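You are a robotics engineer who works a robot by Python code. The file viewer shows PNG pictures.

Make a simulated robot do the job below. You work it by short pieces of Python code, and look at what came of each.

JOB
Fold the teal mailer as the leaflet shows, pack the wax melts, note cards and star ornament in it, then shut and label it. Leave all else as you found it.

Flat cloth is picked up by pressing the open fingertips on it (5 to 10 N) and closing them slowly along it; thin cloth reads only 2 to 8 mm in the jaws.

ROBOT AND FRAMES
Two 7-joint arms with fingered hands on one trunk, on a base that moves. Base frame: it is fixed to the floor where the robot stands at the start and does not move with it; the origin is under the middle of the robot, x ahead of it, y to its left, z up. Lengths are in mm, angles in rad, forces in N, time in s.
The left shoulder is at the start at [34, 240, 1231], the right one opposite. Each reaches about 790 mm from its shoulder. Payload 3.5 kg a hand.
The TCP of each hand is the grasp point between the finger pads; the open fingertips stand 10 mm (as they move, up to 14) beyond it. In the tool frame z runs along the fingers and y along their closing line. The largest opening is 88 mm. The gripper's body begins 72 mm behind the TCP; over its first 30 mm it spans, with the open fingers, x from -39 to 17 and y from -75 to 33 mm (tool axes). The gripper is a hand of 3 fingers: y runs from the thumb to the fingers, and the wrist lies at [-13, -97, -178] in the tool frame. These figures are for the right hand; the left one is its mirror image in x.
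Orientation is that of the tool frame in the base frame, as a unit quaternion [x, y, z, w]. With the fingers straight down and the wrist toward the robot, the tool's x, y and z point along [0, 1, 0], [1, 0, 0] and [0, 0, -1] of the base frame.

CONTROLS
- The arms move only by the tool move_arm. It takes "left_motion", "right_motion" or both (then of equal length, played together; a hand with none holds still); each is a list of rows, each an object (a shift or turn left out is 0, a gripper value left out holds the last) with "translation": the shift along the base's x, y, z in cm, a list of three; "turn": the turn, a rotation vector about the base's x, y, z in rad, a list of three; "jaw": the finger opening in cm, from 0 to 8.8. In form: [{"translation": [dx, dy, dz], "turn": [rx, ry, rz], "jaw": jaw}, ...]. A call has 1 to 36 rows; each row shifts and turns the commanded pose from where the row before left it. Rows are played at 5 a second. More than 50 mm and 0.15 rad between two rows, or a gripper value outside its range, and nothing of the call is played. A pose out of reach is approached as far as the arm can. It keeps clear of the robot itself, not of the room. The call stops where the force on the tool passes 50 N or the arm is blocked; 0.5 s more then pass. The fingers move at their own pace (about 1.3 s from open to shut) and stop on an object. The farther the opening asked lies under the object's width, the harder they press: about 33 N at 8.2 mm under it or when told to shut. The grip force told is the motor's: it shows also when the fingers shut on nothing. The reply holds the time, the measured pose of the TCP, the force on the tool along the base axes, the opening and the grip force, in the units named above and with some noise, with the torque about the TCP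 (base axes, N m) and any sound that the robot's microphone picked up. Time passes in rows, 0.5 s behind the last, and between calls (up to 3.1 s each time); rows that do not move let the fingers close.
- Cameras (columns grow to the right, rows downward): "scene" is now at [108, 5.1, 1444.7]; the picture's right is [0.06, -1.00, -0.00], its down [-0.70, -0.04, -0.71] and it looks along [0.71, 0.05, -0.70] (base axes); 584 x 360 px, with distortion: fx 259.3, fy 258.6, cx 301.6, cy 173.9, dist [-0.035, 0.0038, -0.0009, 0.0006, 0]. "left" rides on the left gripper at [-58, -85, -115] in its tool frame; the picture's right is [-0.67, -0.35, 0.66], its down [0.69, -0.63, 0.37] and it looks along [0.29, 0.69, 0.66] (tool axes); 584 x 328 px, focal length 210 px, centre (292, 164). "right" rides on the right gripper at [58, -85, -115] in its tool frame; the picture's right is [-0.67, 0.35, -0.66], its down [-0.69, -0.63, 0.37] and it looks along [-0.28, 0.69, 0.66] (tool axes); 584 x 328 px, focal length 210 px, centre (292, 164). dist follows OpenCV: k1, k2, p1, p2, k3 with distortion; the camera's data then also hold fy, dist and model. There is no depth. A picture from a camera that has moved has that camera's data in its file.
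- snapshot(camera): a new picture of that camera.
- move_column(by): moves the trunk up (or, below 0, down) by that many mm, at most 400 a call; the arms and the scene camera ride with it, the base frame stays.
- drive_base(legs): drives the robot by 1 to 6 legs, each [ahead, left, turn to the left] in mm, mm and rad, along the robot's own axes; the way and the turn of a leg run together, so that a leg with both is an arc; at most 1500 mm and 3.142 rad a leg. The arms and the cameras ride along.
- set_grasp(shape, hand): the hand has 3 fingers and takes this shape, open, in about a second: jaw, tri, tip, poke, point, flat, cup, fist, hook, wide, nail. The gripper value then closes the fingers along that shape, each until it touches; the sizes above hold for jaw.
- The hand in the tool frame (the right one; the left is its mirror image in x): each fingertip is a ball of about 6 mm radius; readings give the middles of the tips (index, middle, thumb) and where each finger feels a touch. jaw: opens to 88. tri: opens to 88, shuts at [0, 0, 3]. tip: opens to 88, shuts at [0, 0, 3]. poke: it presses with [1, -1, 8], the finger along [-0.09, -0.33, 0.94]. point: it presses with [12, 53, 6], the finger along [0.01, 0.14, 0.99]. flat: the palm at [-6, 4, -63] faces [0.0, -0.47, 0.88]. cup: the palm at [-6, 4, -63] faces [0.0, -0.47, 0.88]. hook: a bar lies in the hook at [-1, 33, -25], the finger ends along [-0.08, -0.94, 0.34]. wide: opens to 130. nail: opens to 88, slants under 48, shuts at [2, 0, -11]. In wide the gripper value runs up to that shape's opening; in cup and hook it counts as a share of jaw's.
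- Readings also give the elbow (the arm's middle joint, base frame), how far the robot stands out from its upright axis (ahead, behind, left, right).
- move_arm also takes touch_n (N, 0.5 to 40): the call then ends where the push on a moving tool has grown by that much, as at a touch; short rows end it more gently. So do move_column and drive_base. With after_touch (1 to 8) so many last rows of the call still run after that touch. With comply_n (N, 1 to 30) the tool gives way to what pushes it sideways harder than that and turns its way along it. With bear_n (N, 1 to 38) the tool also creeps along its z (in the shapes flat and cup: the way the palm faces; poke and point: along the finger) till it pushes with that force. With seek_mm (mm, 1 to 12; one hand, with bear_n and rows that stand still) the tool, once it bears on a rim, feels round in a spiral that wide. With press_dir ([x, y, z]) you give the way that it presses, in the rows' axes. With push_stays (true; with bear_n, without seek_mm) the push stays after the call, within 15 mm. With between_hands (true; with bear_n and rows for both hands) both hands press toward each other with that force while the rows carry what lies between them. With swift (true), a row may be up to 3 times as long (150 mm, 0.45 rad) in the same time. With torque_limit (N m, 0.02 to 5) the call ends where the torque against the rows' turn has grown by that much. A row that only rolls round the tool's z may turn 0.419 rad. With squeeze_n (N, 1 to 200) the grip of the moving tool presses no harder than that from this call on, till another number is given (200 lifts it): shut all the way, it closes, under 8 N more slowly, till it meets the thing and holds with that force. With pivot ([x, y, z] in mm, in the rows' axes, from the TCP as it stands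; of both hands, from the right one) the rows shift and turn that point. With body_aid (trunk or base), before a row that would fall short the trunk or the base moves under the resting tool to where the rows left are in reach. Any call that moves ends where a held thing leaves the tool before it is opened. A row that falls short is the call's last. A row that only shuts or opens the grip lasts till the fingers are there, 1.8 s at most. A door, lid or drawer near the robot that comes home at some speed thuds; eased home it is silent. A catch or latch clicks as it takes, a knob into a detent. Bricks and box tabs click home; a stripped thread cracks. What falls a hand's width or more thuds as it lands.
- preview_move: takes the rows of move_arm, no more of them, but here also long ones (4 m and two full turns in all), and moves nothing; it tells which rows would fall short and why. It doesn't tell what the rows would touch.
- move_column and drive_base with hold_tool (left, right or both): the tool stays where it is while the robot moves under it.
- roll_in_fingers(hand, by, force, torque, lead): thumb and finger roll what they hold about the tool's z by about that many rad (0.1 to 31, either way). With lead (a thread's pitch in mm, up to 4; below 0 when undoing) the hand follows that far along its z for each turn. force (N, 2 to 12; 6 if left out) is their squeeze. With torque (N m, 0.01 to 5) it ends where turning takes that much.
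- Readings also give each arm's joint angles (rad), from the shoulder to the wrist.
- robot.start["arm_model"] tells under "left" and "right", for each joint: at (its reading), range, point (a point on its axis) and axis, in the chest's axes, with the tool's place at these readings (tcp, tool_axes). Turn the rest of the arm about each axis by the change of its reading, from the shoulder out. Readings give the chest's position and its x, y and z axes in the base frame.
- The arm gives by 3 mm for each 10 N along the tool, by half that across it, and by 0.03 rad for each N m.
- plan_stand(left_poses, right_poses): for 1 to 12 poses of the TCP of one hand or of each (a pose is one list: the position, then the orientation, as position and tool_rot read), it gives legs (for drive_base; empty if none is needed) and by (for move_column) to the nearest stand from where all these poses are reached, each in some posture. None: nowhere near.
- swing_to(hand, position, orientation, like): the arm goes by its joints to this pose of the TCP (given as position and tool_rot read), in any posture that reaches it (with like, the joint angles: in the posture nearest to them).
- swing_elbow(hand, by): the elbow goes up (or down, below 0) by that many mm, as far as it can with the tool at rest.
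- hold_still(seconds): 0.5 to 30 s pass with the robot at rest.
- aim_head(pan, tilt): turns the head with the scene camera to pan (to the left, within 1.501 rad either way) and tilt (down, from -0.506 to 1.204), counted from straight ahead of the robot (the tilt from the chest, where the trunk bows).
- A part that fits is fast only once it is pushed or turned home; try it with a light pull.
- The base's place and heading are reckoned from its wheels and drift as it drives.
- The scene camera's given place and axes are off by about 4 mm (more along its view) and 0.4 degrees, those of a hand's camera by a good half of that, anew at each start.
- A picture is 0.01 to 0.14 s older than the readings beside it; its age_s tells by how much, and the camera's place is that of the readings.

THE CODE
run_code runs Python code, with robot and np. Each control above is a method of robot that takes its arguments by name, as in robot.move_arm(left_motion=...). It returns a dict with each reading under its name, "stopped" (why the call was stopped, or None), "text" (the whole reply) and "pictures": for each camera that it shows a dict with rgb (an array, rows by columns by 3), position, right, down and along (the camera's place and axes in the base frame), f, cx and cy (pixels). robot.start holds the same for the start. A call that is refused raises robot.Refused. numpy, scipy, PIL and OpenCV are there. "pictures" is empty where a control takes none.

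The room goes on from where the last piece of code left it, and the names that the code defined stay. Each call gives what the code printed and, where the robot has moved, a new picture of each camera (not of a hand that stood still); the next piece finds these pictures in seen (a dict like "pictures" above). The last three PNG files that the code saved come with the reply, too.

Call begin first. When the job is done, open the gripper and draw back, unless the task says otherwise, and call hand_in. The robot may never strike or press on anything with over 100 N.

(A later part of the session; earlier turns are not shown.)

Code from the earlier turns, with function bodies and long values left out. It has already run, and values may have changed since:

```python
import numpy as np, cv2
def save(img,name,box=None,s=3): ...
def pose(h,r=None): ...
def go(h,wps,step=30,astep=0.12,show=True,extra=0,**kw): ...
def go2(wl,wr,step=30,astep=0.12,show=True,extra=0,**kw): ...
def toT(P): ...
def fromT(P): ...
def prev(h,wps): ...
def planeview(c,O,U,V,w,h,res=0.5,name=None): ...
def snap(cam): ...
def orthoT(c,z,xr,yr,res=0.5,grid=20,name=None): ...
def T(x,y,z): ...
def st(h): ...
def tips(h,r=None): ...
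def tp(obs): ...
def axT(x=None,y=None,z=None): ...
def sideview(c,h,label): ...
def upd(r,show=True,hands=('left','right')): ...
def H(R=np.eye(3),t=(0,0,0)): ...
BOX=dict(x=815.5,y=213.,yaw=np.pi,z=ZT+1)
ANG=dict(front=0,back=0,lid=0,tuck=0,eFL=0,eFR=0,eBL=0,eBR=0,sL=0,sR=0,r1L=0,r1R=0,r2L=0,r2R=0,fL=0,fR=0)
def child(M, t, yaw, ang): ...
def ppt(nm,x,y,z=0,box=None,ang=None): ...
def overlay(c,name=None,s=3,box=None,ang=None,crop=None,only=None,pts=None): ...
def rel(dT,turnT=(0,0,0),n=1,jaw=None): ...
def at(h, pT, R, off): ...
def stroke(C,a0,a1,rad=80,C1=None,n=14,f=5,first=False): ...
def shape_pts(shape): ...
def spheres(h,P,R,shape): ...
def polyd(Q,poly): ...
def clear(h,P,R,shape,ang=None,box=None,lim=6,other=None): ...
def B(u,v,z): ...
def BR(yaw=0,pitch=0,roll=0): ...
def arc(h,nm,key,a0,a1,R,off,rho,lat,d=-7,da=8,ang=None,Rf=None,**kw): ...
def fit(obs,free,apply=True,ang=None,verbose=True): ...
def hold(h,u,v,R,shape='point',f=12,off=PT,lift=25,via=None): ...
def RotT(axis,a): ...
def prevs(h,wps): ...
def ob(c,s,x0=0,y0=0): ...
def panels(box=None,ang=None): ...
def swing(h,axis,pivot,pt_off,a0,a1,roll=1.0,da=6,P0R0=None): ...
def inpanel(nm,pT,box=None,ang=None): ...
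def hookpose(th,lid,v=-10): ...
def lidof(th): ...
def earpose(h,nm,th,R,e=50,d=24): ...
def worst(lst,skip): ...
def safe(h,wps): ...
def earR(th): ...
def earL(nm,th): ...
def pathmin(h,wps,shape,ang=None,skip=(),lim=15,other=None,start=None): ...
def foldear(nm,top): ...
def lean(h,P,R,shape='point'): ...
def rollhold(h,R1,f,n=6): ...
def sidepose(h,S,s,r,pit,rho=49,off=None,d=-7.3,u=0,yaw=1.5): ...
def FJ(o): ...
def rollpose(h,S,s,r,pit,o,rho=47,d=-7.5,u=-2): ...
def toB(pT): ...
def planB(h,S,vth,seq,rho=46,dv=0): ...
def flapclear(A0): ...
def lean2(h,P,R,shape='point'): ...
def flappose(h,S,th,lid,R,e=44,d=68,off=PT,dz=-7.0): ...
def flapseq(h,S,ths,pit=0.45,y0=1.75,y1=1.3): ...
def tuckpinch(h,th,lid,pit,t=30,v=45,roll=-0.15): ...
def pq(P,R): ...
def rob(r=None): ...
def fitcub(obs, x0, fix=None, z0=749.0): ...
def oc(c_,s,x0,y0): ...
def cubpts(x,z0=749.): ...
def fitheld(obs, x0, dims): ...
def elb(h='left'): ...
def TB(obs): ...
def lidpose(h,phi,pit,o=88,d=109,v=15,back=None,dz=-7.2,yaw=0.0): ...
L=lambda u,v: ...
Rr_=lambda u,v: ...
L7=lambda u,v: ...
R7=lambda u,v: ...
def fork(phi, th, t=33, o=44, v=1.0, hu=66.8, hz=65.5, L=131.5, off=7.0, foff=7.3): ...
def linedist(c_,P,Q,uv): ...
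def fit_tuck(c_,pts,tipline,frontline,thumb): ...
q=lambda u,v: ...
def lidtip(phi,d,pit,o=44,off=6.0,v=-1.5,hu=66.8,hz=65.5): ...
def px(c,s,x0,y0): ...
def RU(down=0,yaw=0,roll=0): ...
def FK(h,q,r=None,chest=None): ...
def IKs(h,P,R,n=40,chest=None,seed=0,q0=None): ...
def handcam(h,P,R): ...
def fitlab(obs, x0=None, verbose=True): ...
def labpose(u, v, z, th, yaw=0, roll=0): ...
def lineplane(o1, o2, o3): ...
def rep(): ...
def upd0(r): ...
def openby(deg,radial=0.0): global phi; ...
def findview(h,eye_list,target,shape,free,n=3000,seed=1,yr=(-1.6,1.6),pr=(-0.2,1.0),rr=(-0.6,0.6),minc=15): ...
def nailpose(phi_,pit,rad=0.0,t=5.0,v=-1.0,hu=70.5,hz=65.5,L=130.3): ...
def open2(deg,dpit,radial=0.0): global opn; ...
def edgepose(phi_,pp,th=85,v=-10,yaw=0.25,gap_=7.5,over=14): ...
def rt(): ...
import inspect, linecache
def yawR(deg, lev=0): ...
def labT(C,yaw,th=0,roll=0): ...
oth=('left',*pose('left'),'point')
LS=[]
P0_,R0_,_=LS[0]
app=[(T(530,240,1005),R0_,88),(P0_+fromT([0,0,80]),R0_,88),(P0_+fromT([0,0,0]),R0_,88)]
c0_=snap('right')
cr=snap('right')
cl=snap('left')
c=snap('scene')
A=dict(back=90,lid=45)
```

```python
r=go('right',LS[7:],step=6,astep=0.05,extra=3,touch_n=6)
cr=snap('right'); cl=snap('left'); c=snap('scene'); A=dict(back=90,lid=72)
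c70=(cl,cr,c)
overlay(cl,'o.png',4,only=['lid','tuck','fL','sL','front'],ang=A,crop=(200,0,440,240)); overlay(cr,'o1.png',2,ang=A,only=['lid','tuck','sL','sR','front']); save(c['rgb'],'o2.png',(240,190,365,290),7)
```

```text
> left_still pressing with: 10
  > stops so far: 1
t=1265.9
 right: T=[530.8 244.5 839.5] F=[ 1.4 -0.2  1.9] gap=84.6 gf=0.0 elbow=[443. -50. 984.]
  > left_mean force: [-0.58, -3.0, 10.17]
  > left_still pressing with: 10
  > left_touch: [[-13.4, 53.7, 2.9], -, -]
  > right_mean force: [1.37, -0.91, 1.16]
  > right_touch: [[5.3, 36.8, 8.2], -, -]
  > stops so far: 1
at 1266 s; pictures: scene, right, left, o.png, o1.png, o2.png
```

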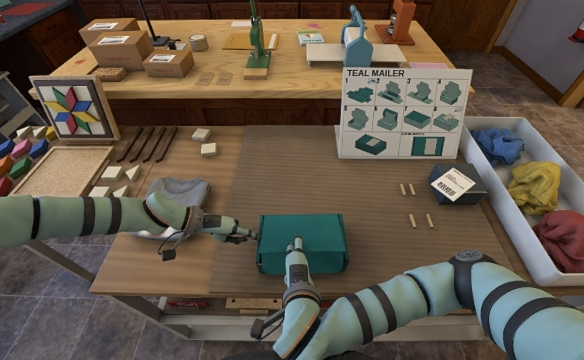

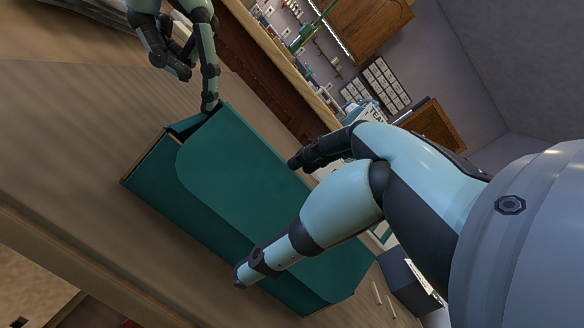

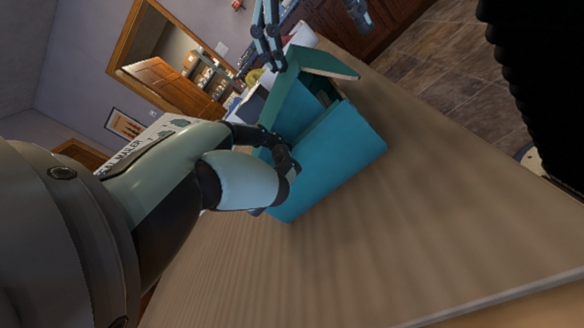

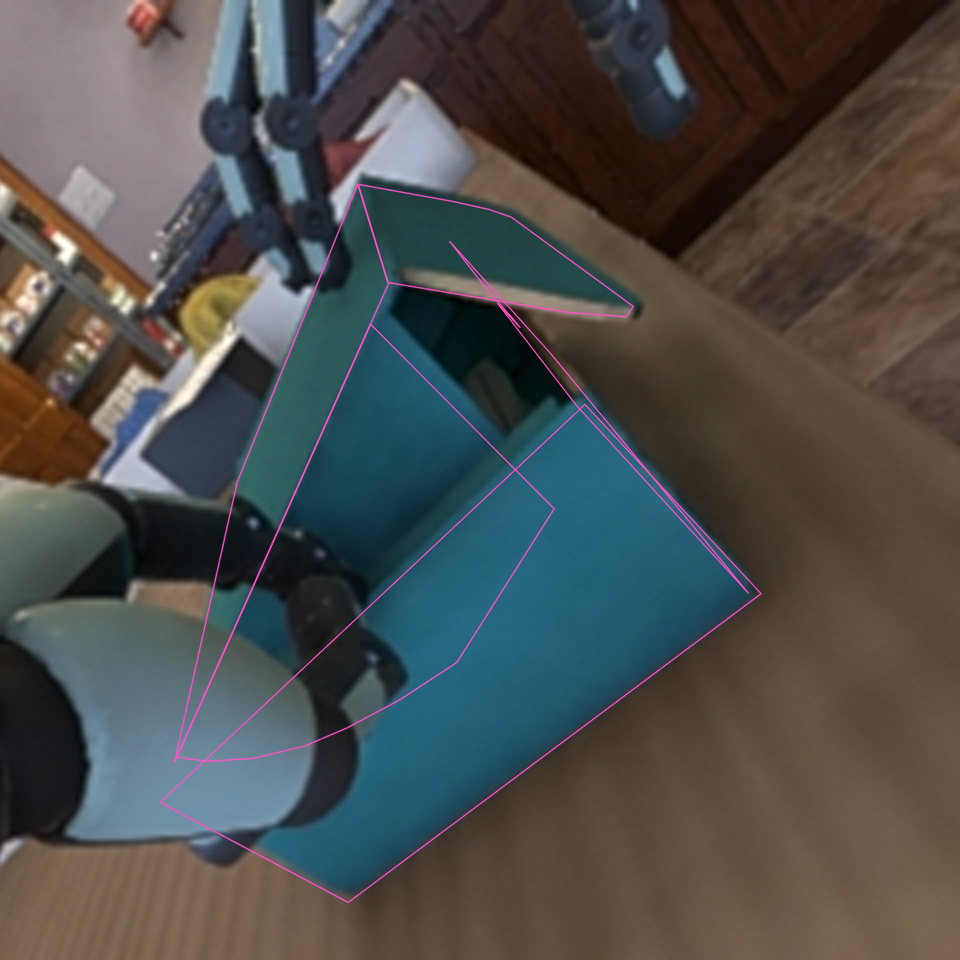

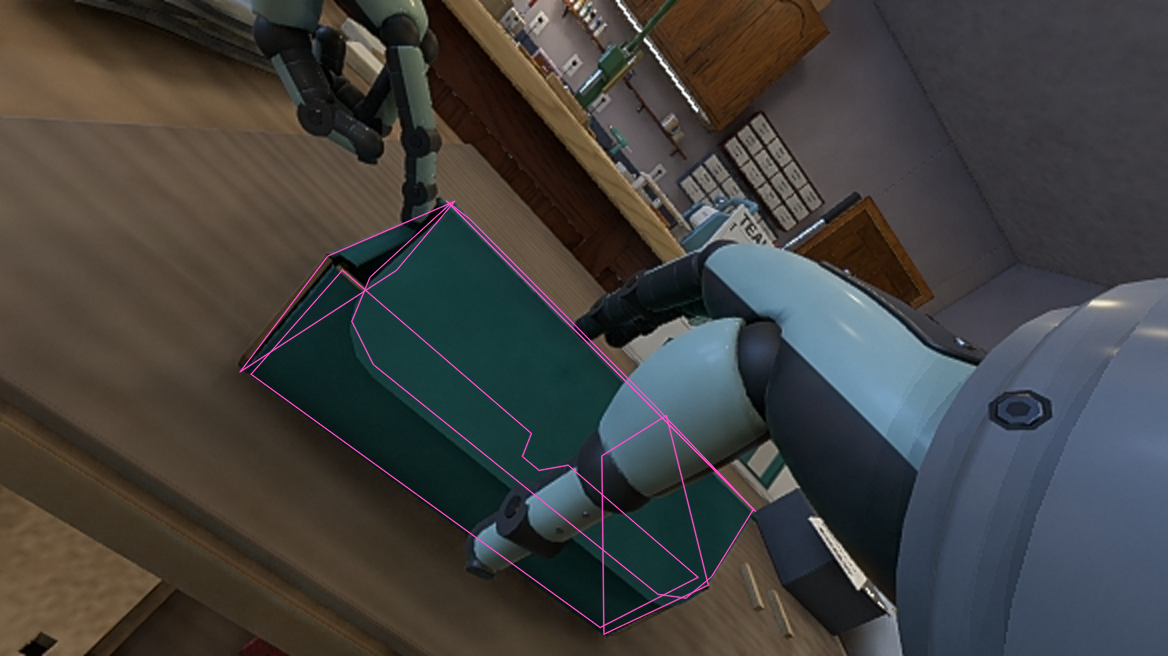

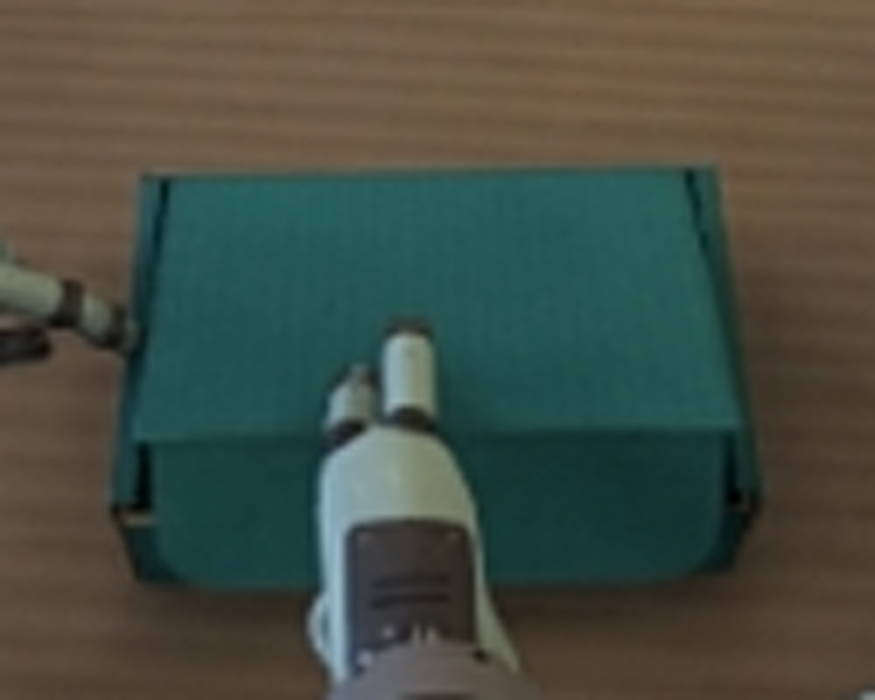

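```python
(P_,R_),A=lidpose('right',36,0.3,back=90,d=111)
r=go('right',[LS[7],LS[6],(P_,R_),(P_+fromT([-25,0,35]),R_)],step=10,astep=0.08,extra=3)
cr=snap('right'); cl=snap('left'); c=snap('scene'); A=dict(back=90,lid=47)
overlay(cl,'o.png',4,only=['lid','tuck','fL','sL','front'],ang=A,crop=(180,0,440,240)); overlay(cr,'o1.png',3,ang=A,only=['lid','tuck','sL','sR','front'],crop=(70,60,430,328));
```

```text
> left_still pressing with: 10
  > stops so far: 1
t=1269.4
 right: T=[545.7 245.8 932.4] F=[ 0.6 -0.6 -0.2] gap=85.4 gf=0.1 elbow=[446. -43. 989.]
  > left_mean force: [-0.46, -3.0, 9.23]
  > left_still pressing with: 10
  > left_touch: [[-13.3, 54.0, 3.1], -, -]
  > right_mean force: [-0.15, -0.11, 0.11]
  > stops so far: 1
at 1269 s; pictures: scene, right, left, o.png, o1.png
```

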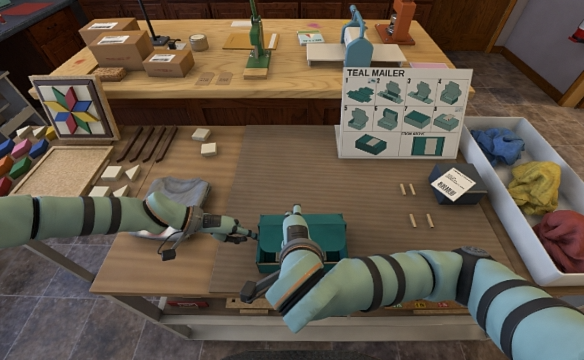

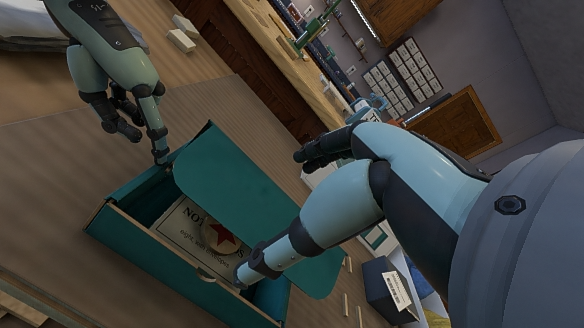

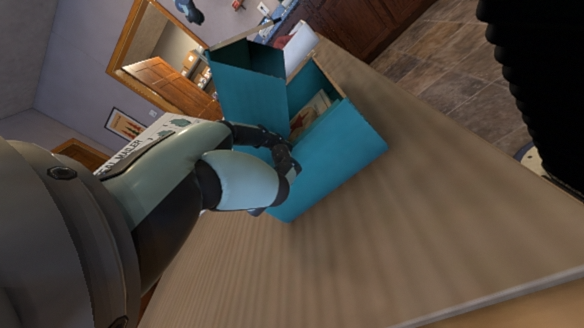

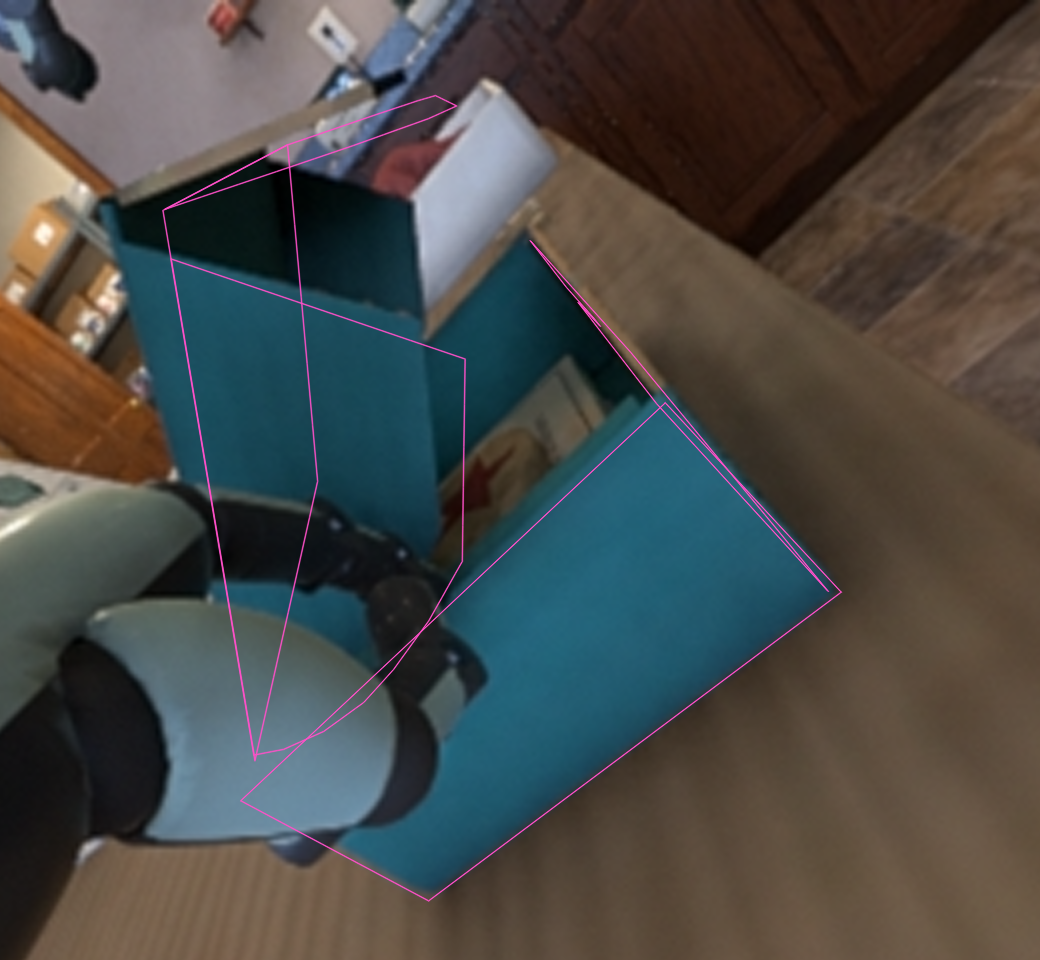

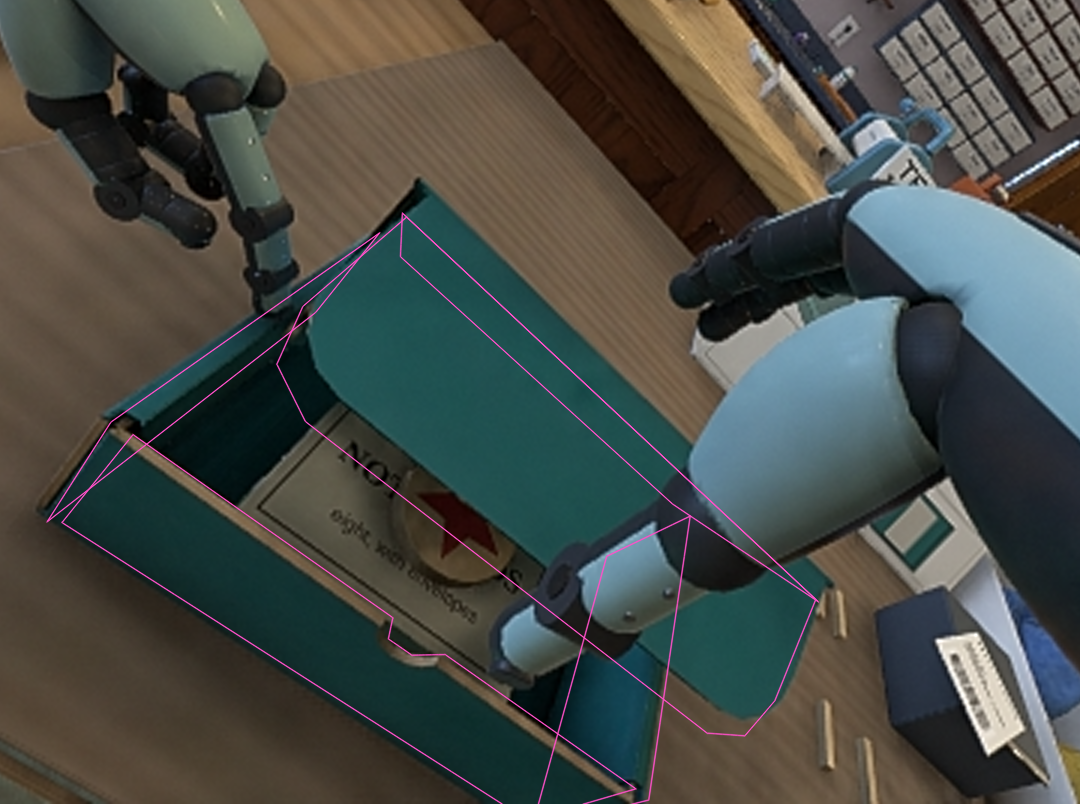

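```python
o=ob(cl,4,180,0); o2=ob(cr,3,70,60)
obs=[o('sL',(65,69),668,392),o('sL',(0,69),841,593),o('sL',(0,-69),428,898),o('sR',(65,-69),528,234),
 o2('sL',(65,69),104,416),o2('sL',(0,69),40,510),o2('front',(63.5,-103.5),116,432),o2('front',(63.5,-11),384,622),o2('front',(63.5,11),441,660),o2('front',(63.5,103.5),632,792),
 o('lid',(131,95.5),104,203),o2('lid',(131,95.5),419,182),o2('lid',(131,-95.5),831,583),o('tuck',(56,74),402,76),o2('tuck',(56,74),340,400),o2('tuck',(56,-74),722,712)]
b,a=fit(obs,['x','y','yaw','front','lid','tuck'],apply=False,ang=dict(lid=42))
BOX.update(x=b['x'],y=b['y'],yaw=b['yaw']); ANG.update(lid=a['lid'],tuck=a['tuck'],back=90)
PL,RL=pose('left')
W=[(PL+fromT([0,8,20]),RL),(T(*B(25,190,120)),BR(-1.5,0.1,0))]
print(pathmin('left',W,'point',lim=15)); safe('left',W); go('left',W,step=20,show=False)
upd(robot.set_grasp(shape='jaw',hand='left'),False)
Rb=BR(-1.52,0,-0.2)
THb=(0,-50,1)
Pb=at('left',B(75,50,42),Rb,THb)
W=[(T(*B(110,150,115)),Rb,88),(Pb+fromT([22,0,55]),Rb,88),(Pb+fromT([14,0,0]),Rb,88)]
oth=('right',*pose('right'),('jaw',88))
print(pathmin('left',W+[(Pb,Rb)],('jaw',88),lim=15,other=oth)); safe('left',W+[(Pb,Rb)])
```

```text
{'x': 610.3, 'y': 231.9, 'yaw': 0.033, 'front': 88.2, 'lid': 43.0, 'tuck': 73.6} res [2.7 1.2 1.1 1.2 1.1 3.3 2.1 0.4 1.1 1.  2.4 2.  1.  0.6 5.4 2.8]
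{'fL': ('idx3', 11.5, 0), 'sL': ('idx3', 3.3, 0), 'r1L': ('idx3', 3.3, 0), 'r2L': ('idx3', 5.9, 0)}
  > stops so far: 1
  > stops so far: 1
  > stops so far: 1
{'back': ('idx3', 1.0, 3), 'lid': ('th2', 3.8, 3)}
at 1272 s; pictures: scene, left
```

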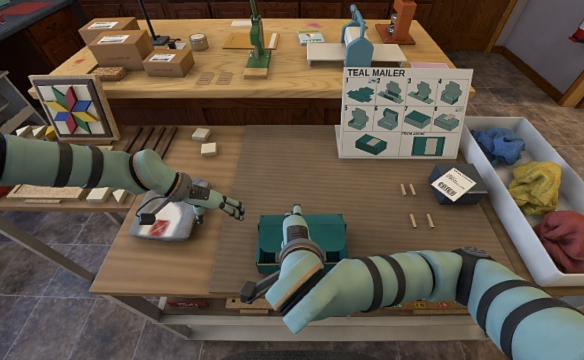

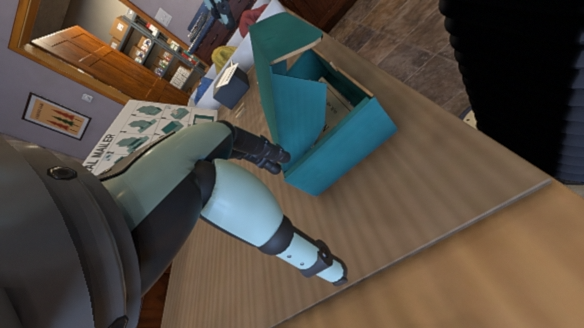

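```python
r=go('left',W,step=22,extra=2); print(np.array([toB(t) for t in tips('left')]).round(1))
Pn,_=pose('left'); d_=toT(Pb-Pn); print(d_.round(1))
r=upd(robot.move_arm(left_motion=rel([d_[0]-1.0,d_[1],d_[2]],n=5)+[{}]*3),True,('left',)); print(np.array([toB(t) for t in tips('left')]).round(1))
cl=snap('left'); overlay(cl,'o.png',2,only=['lid','back','sL','sR','base'])
oth=('left',*pose('left'),('jaw',88))
FKS=[]
for phi,th in [(42,62),(47,65),(52,68),(58,72),(58,80),(58,88),(58,96),(58,105)]:
    P,R,inf=fork(phi,th); FKS.append((P,R,44)); print(phi,th,inf,clear('right',P,R,('jaw',44),dict(lid=phi,back=90,tuck=th),lim=4,other=oth))
P0_,R0_,_=FKS[0]
app=[(P0_+fromT([-10,0,28]),R0_,44),(P0_+fromT([-2,0,5]),R0_,44)]
print(pathmin('right',app,('jaw',60),other=oth)); safe('right',app+FKS)
```

```text
> stops so far: 1
t=1276.2
 left: T=[703.1 234.1 793.5] F=[ 0.1 -0.2 -0.5] gap=86.9 gf=0.1 elbow=[ 526.  448. 1120.]
  > left_mean force: [0.19, -0.02, 0.04]
  > right_mean force: [0.17, -0.2, -0.03]
  > stops so far: 1
[[ 89.  -48.2  42.4]
 [103.8 -48.6  38.8]
 [ 89.6  48.9  43.6]]
[-15.2   0.5  -1.5]
t=1277.9
 left: T=[687.3 235.  792.5] F=[-0.9 -0.2  1. ] gap=86.9 gf=0.0 elbow=[ 529.  465. 1137.]
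  > left_mean force: [0.11, -0.33, -0.07]
  > right_mean force: [-0.13, 0.13, -0.43]
  > stops so far: 1
[[ 73.2 -46.7  41.4]
 [ 87.9 -47.1  37.8]
 [ 73.8  50.4  42.6]]
42 62 {'tip': array([-77.5, 149.2]), 'thumb': array([-54.9, 162. ]), 'finger': array([  0.2, 150.4]), 's': -23.8, 'pit': -0.21} [('lid', 'idx3', -0.1), ('lid', 'mid3', -0.5), ('tuck', 'th3', 0.5)]
47 65 {'tip': array([-83.1, 133.5]), 'thumb': array([-62.6, 149.3]), 'finger': array([ -6.6, 143.9]), 's': -24.4, 'pit': -0.1} [('lid', 'idx3', -0.1), ('lid', 'mid3', -0.5), ('tuck', 'th3', 0.5)]
52 68 {'tip': array([-87.1, 117.5]), 'thumb': array([-68.9, 136. ]), 'finger': array([-12.6, 136.8]), 's': -25.0, 'pit': 0.01} [('lid', 'idx3', -0.1), ('lid', 'mid3', -0.5), ('tuck', 'th3', 0.6)]
58 72 {'tip': array([-89.1,  97.9]), 'thumb': array([-74.5, 119.3]), 'finger': array([-18.8, 127.6]), 's': -26.0, 'pit': 0.15} [('lid', 'idx3', -0.1), ('lid', 'mid3', -0.4), ('tuck', 'th3', 0.6)]
58 80 {'tip': array([-83.5,  92.1]), 'thumb': array([-72. , 115.3]), 'finger': array([-16.8, 126.3]), 's': -28.4, 'pit': 0.2} [('lid', 'idx3', -0.0), ('lid', 'mid3', -0.4), ('tuck', 'th3', 0.6)]
58 88 {'tip': array([-77.2,  87.1]), 'thumb': array([-69. , 111.7]), 'finger': array([-14.2, 124.7]), 's': -31.4, 'pit': 0.23} [('lid', 'idx3', -0.0), ('lid', 'mid3', -0.4), ('tuck', 'th3', 0.7)]
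58 96 {'tip': array([-70.1,  83.1]), 'thumb': array([-65.5, 108.6]), 'finger': array([-11. , 122.7]), 's': -35.2, 'pit': 0.25} [('lid', 'idx3', -0.0), ('lid', 'mid3', -0.3), ('tuck', 'th3', 0.7)]
58 105 {'tip': array([-61.7,  79.7]), 'thumb': array([-61.1, 105.7]), 'finger': array([ -6.6, 120. ]), 's': -40.4, 'pit': 0.26} [('lid', 'idx3', -0.0), ('lid', 'mid3', -0.3), ('tuck', 'th3', 0.7)]
{'lid': ('mid3', 7.8, 1)}
at 1278 s; pictures: scene, left, o.png
```

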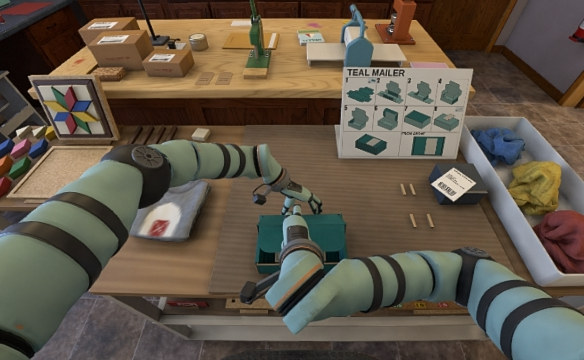

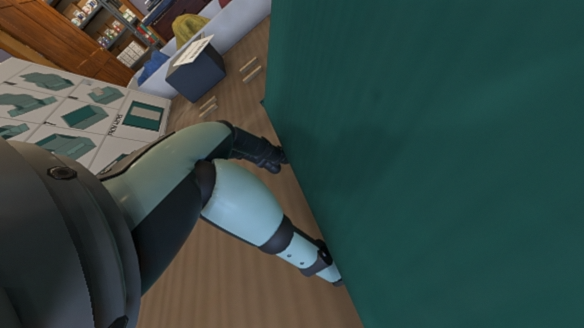

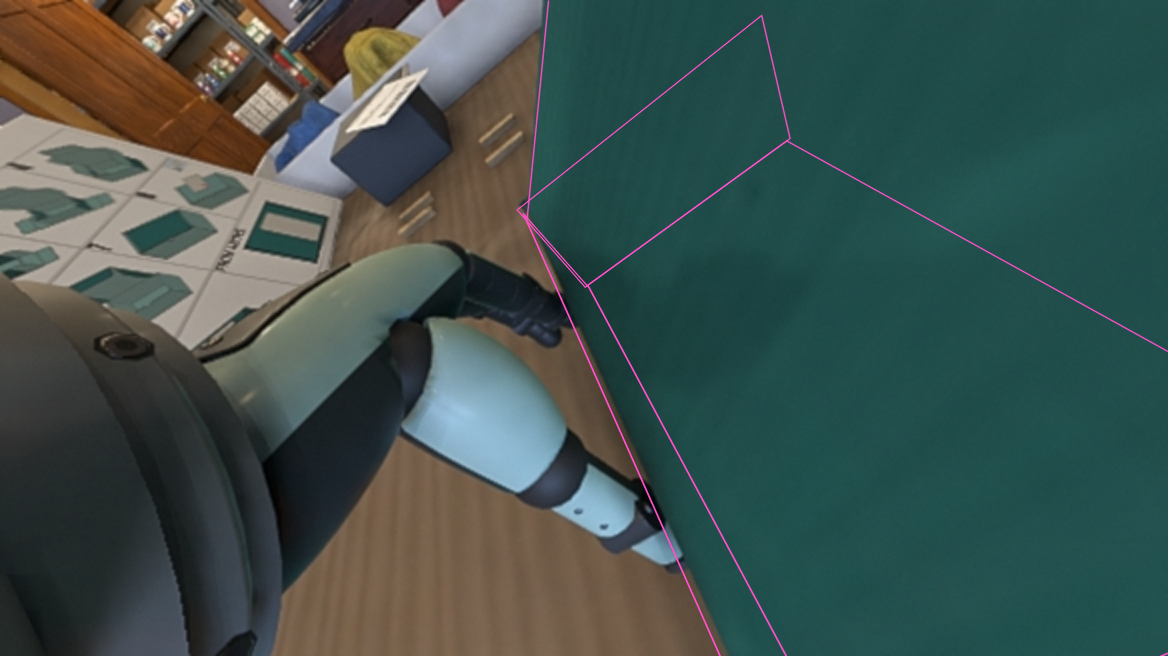

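```python
r=go('right',app,step=12,show=False,extra=2,squeeze_n=33)
r=go('right',FKS[:4],step=6,astep=0.05,extra=2); print(np.array([toB(t) for t in tips('right')]).round(1))
r=go('right',FKS[4:8],step=3,astep=0.05,extra=4); print(np.array([toB(t) for t in tips('right')]).round(1)); print(np.array([toB(t) for t in tips('left')]).round(1))
cr=snap('right'); c=snap('scene'); A=dict(back=90,lid=58,tuck=100)
overlay(cr,'o1.png',3,ang=A,only=['lid','tuck','sL','sR','front'],crop=(70,40,430,328)); save(cr['rgb'],'o.png',(70,40,430,328),3)
```

```text
> stops so far: 1
  > stops so far: 1
  > stops so far: 1
t=1283.5
 right: T=[562.8 232.1 875.7] F=[ 0.6 -0.5  0.5] gap=43.8 gf=0.1 elbow=[440. -67. 985.]
  > left_mean force: [0.0, -0.3, -0.08]
  > right_mean force: [0.02, -0.27, 0.67]
  > right_touch: [[5.9, 24.1, 6.6], [-8.4, 26.3, 9.6], -]
  > stops so far: 1
[[-19.2   7.7 128. ]
 [-19.5  -6.6 128.3]
 [-75.7   1.6 119.4]]
  > stops so far: 1
t=1286.3
 right: T=[576.2 231.5 865.5] F=[-2.5 -0.8  1. ] gap=43.8 gf=0.1 elbow=[444. -73. 993.]
  > left_mean force: [0.66, -0.21, 0.07]
  > left_touch: [-, -, [-5.1, -51.3, 2.4]]
  > right_mean force: [-2.08, 0.62, 1.11]
  > right_touch: [-, -, [0.8, -24.9, 6.1]]
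  > stops so far: 1
[[ -6.8   4.6 120.8]
 [ -6.6  -7.9 121.1]
 [-61.4   0.8 106.2]]
[[ 74.3 -49.1  42.6]
 [ 87.8 -47.1  37.9]
 [ 73.7  50.4  42.7]]
at 1286 s; pictures: scene, right, left, o1.png, o.png
```

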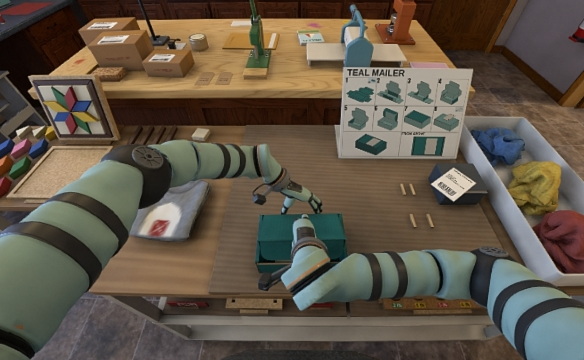

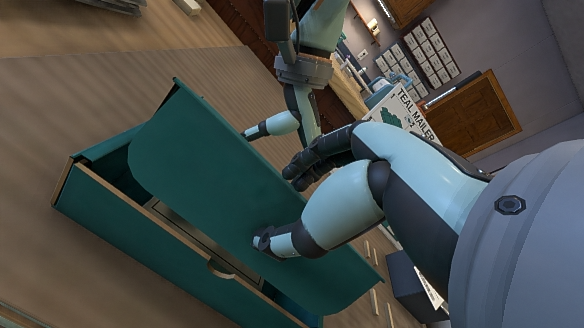

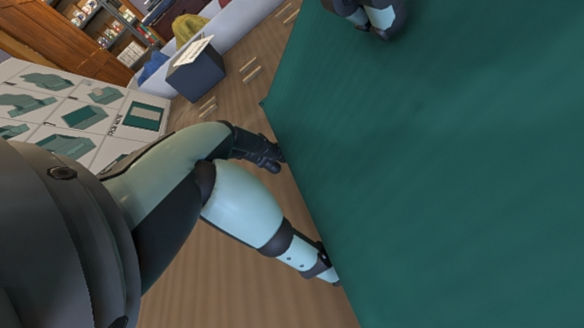

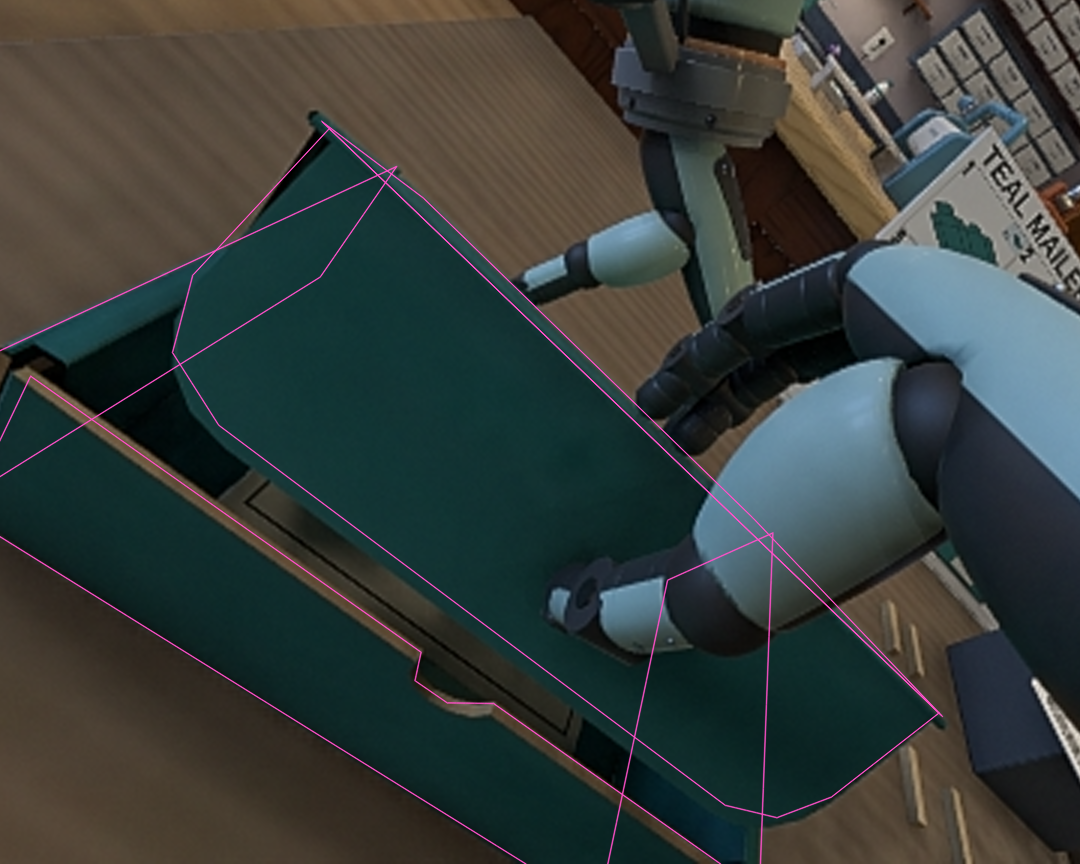

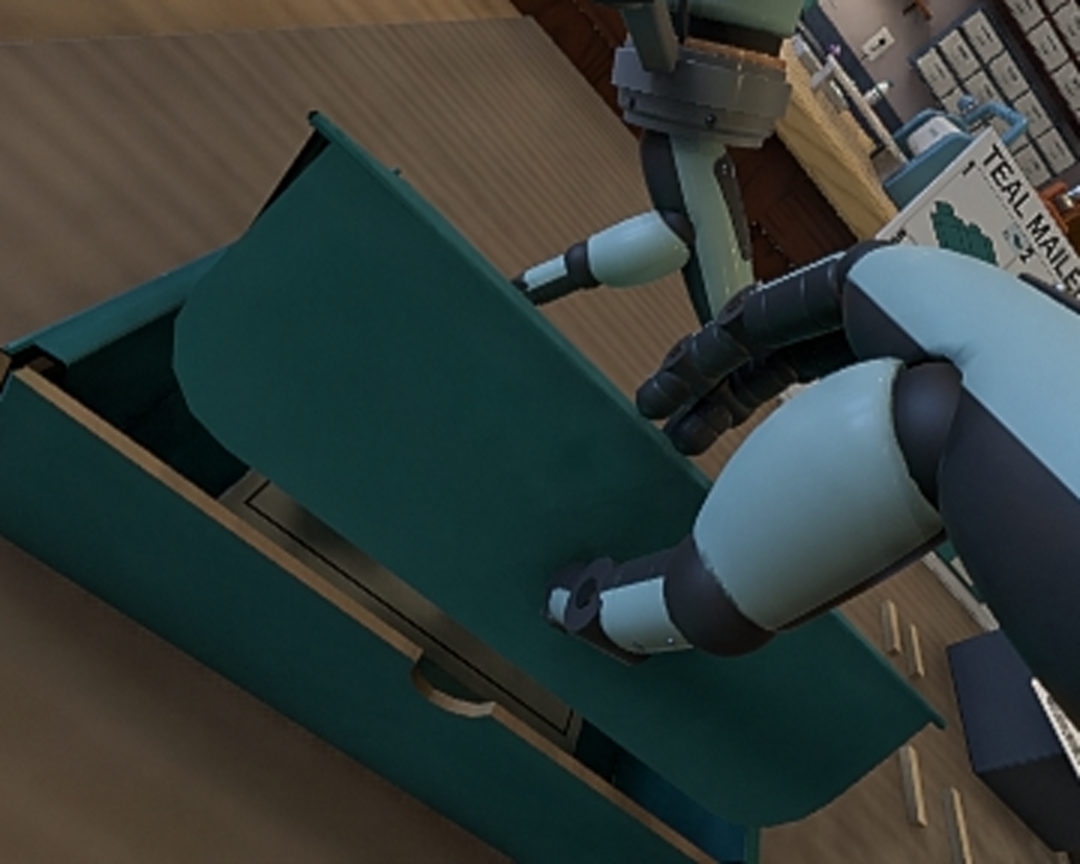

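```python
q=lambda u,v:(70+u/3,40+v/3)
b,a=fit_tuck(cr,[('front',(64,-104.5),q(20,372)),('front',(64,-11),q(418,655)),('front',(64,11),q(494,706)),('lid',(131.5,97),q(313,117)),('lid',(131.5,-97),q(941,724))],[q(248,468),q(582,720),q(690,800)],[q(150,460),q(300,570),q(650,820)],tips('right')[2])
overlay(cr,'o1.png',3,ang=a,box=b,only=['lid','tuck','sL','sR','front'],crop=(70,40,430,328));
print(BOX)
```

```text
[612.1 231.7   2.6  59.3  98.1  86.5] [ 0.4 -0.9  0.4 -0.1 -0.5  0.4 -0.3  0.6 -0.3 -0.2  0.2  0.6  0.3  0.5 -0.2  0.1  1.3 -0.5]
tip [543.3 229.9 829.1] wall inner top [542.8 209.9 814.7]
{'x': np.float64(610.2847695865315), 'y': np.float64(231.85085484345322), 'yaw': np.float64(0.03340004398765261), 'z': 750.0, 'rx': 0.0, 'ry': 0.0}
at 1286 s; pictures: o1.png
```

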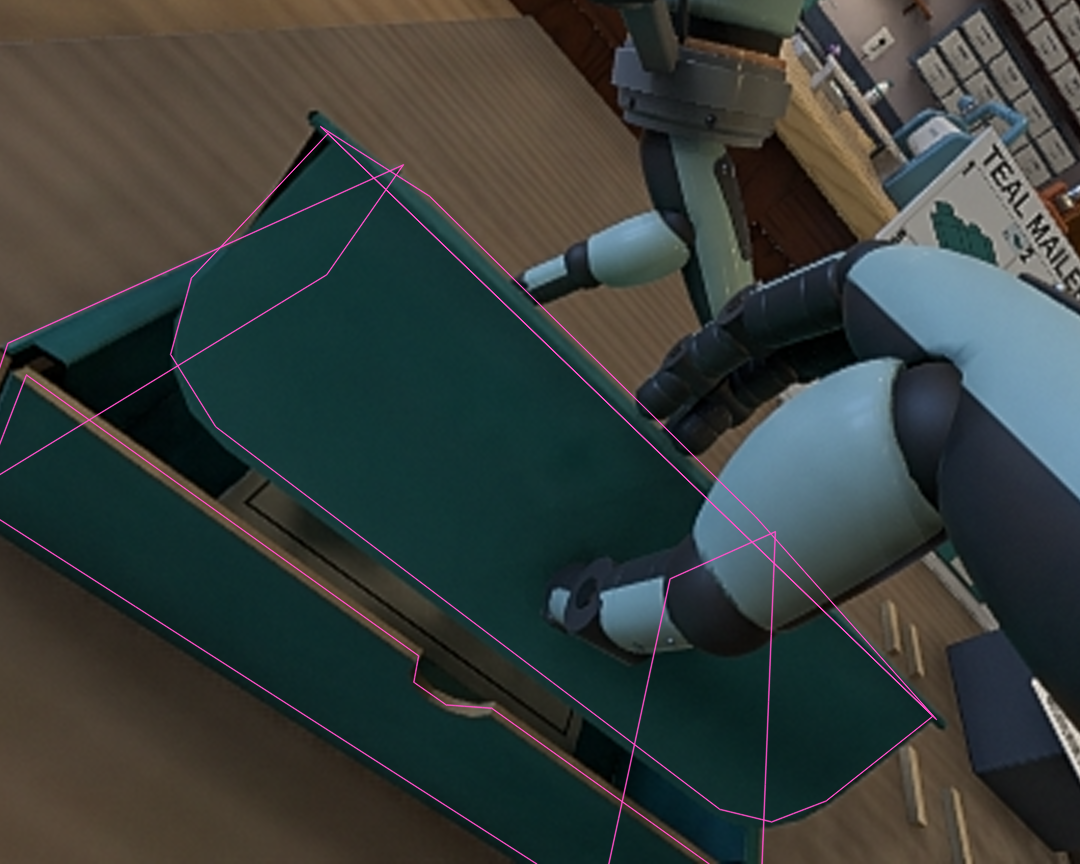

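```python
BOX.update(x=612.1,y=231.7,yaw=0.026)
FK2=[]
for phi,th in [(58.5,101),(58.5,106),(61,106),(63,106),(66,106),(69,106),(71.5,105)]:
    P,R,inf=fork(phi,th,off=4.6,v=0.5); FK2.append((P,R,44))
safe('right',FK2)
r=go('right',FK2[:4],step=3,astep=0.05,extra=4); print(np.array([toB(t) for t in tips('right')]).round(1)); print(np.array([toB(t) for t in tips('left')]).round(1))
cr=snap('right'); A=dict(back=90,lid=63,tuck=104)
overlay(cr,'o1.png',3,ang=A,only=['lid','tuck','sL','sR','front'],crop=(40,40,430,328));
```

```text
> stops so far: 1
t=1290.9
 right: T=[577.9 231.3 851.8] F=[-3.3 -0.1  1.4] gap=45.0 gf=0.1 elbow=[441. -75. 990.]
  > left_mean force: [2.42, 0.43, -0.02]
  > left_touch: [[-9.8, 49.2, 2.7], -, [-6.6, -46.3, 2.5]]
  > right_mean force: [-3.0, 0.78, 2.06]
  > right_touch: [-, -, [-0.5, -24.4, 4.3]]
  > stops so far: 1
[[ -7.3   4.3 109. ]
 [ -7.1  -8.2 109.3]
 [-60.7   0.4  90.6]]
[[ 73.  -48.4  43. ]
 [ 86.6 -45.9  38. ]
 [ 71.4  48.2  43.2]]
at 1291 s; pictures: scene, right, o1.png
```

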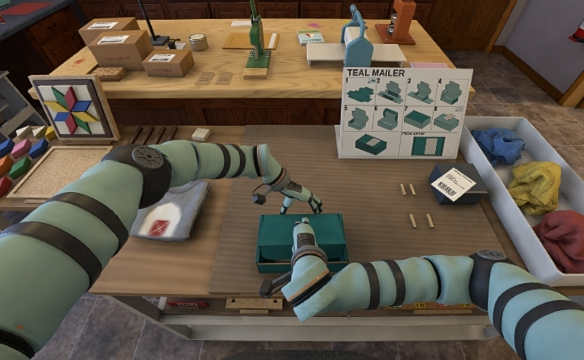

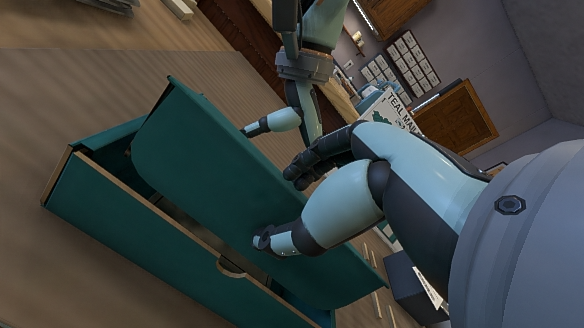

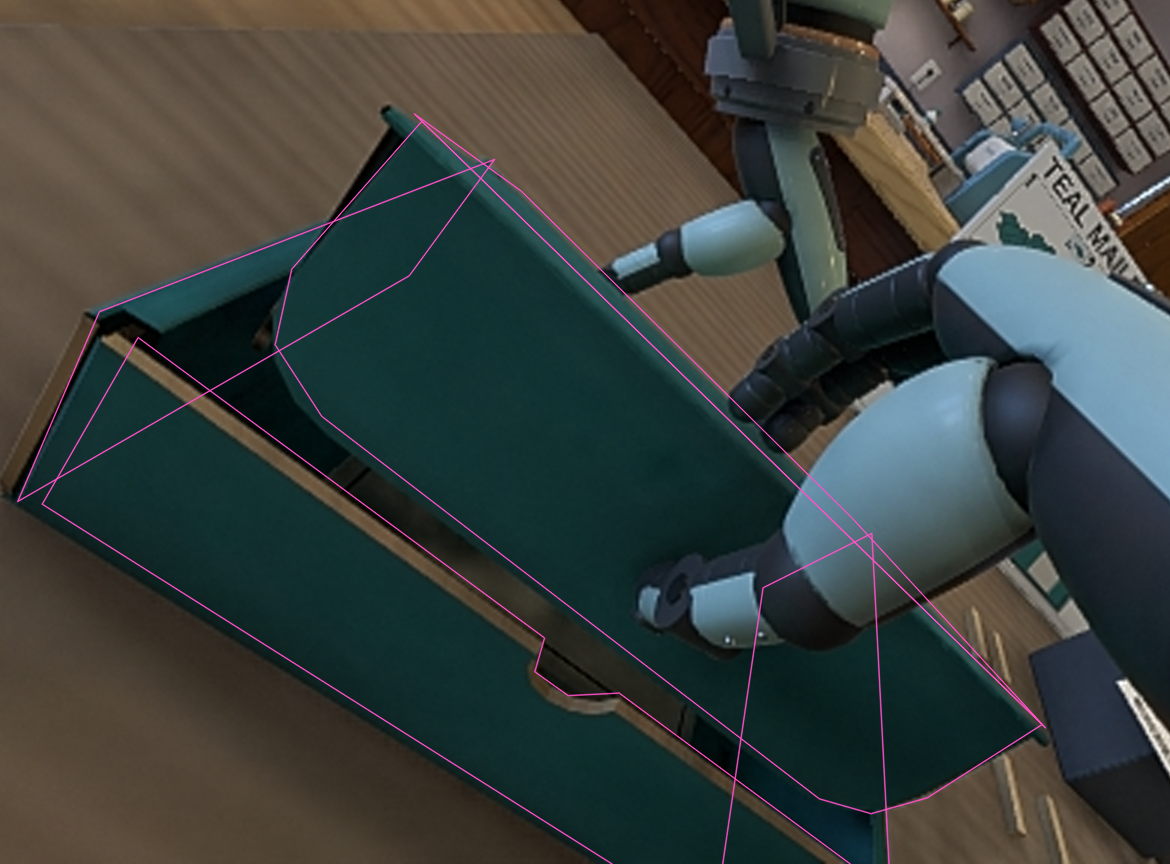

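```python
r=go('right',FK2[4:],step=3,astep=0.05,extra=3,touch_n=7); print(np.array([toB(t) for t in tips('right')]).round(1))
cr=snap('right'); A=dict(back=90,lid=71.5,tuck=105)
overlay(cr,'o1.png',3,ang=A,only=['lid','front'],crop=(40,40,430,328));
```

```text
> stops so far: 1
t=1294.9
 right: T=[570.7 231.2 839.5] F=[-2.4 -0.2  1.6] gap=44.2 gf=0.1 elbow=[437. -70. 982.]
  > left_mean force: [2.64, 0.56, -0.23]
  > left_touch: [[-9.3, 48.9, 3.4], -, [-6.6, -46.0, 2.1]]
  > right_mean force: [-2.32, -0.16, 1.2]
  > right_touch: [-, -, [1.0, -23.9, 5.1]]
  > stops so far: 1
[[-15.7   4.5 100.7]
 [-15.6  -8.  101.1]
 [-66.9   0.8  76.3]]
at 1295 s; pictures: scene, right, o1.png
```

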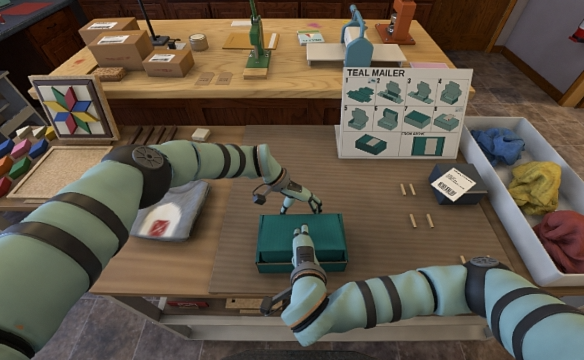

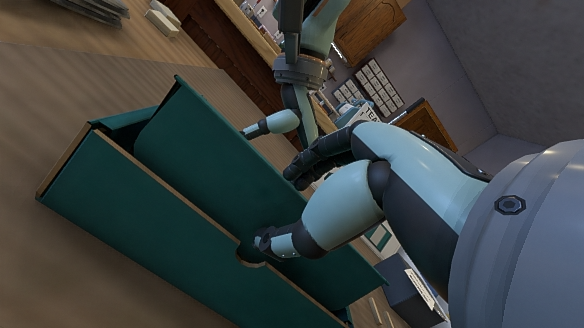

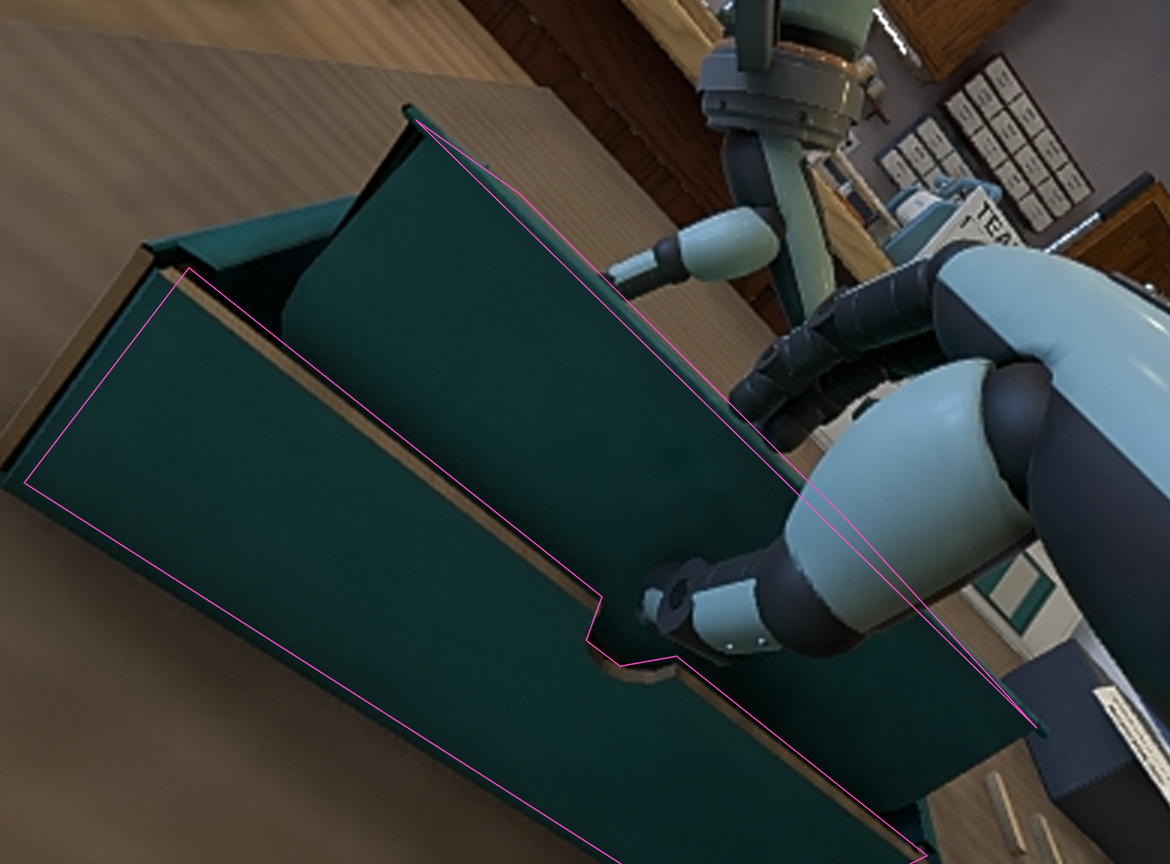

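```python
W=[]
for phi,d,pit in [(72,94,0.46),(72,100,0.43),(72,107,0.38),(75,107,0.36),(79,107,0.34),(83,107,0.32),(86,107,0.3)]:
    P,R=lidtip(phi,d,pit); W.append((P,R,44))
safe('right',W)
r=go('right',W[:3],step=3,astep=0.04,extra=3); cr1=snap('right')
r=go('right',W[3:],step=4,astep=0.04,extra=3,touch_n=12); print(np.array([toB(t) for t in tips('right')]).round(1))
cr=snap('right'); save(cr1['rgb'],'o.png',(20,40,430,328),2.5); overlay(cr,'o1.png',3,ang=dict(back=90,lid=86,tuck=88),only=['lid','front'],crop=(40,40,430,328));
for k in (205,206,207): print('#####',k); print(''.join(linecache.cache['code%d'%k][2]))
```

```text
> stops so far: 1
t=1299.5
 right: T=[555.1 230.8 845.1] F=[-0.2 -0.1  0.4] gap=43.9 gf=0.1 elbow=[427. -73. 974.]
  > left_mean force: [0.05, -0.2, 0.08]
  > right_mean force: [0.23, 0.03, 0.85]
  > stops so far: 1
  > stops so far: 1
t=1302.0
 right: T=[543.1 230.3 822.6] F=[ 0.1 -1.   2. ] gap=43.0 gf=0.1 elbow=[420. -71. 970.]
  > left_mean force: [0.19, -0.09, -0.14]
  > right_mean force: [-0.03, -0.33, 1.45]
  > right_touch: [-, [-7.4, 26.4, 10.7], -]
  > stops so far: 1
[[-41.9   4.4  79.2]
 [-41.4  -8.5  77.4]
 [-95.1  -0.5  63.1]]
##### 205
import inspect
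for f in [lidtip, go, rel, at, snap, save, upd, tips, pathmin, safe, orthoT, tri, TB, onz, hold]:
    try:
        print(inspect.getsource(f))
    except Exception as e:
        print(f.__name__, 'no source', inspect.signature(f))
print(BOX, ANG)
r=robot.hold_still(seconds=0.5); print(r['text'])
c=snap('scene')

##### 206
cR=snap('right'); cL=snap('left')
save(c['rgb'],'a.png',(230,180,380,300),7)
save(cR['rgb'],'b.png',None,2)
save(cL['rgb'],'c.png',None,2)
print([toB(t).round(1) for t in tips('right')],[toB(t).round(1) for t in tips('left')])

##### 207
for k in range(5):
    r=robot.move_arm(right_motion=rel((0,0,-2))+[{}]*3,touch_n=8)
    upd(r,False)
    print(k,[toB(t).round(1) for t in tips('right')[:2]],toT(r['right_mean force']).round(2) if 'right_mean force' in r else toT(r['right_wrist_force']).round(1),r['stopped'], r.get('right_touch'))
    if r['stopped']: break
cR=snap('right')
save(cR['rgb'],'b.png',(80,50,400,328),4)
at 1302 s; pictures: scene, right, left, o.png, o1.png
```

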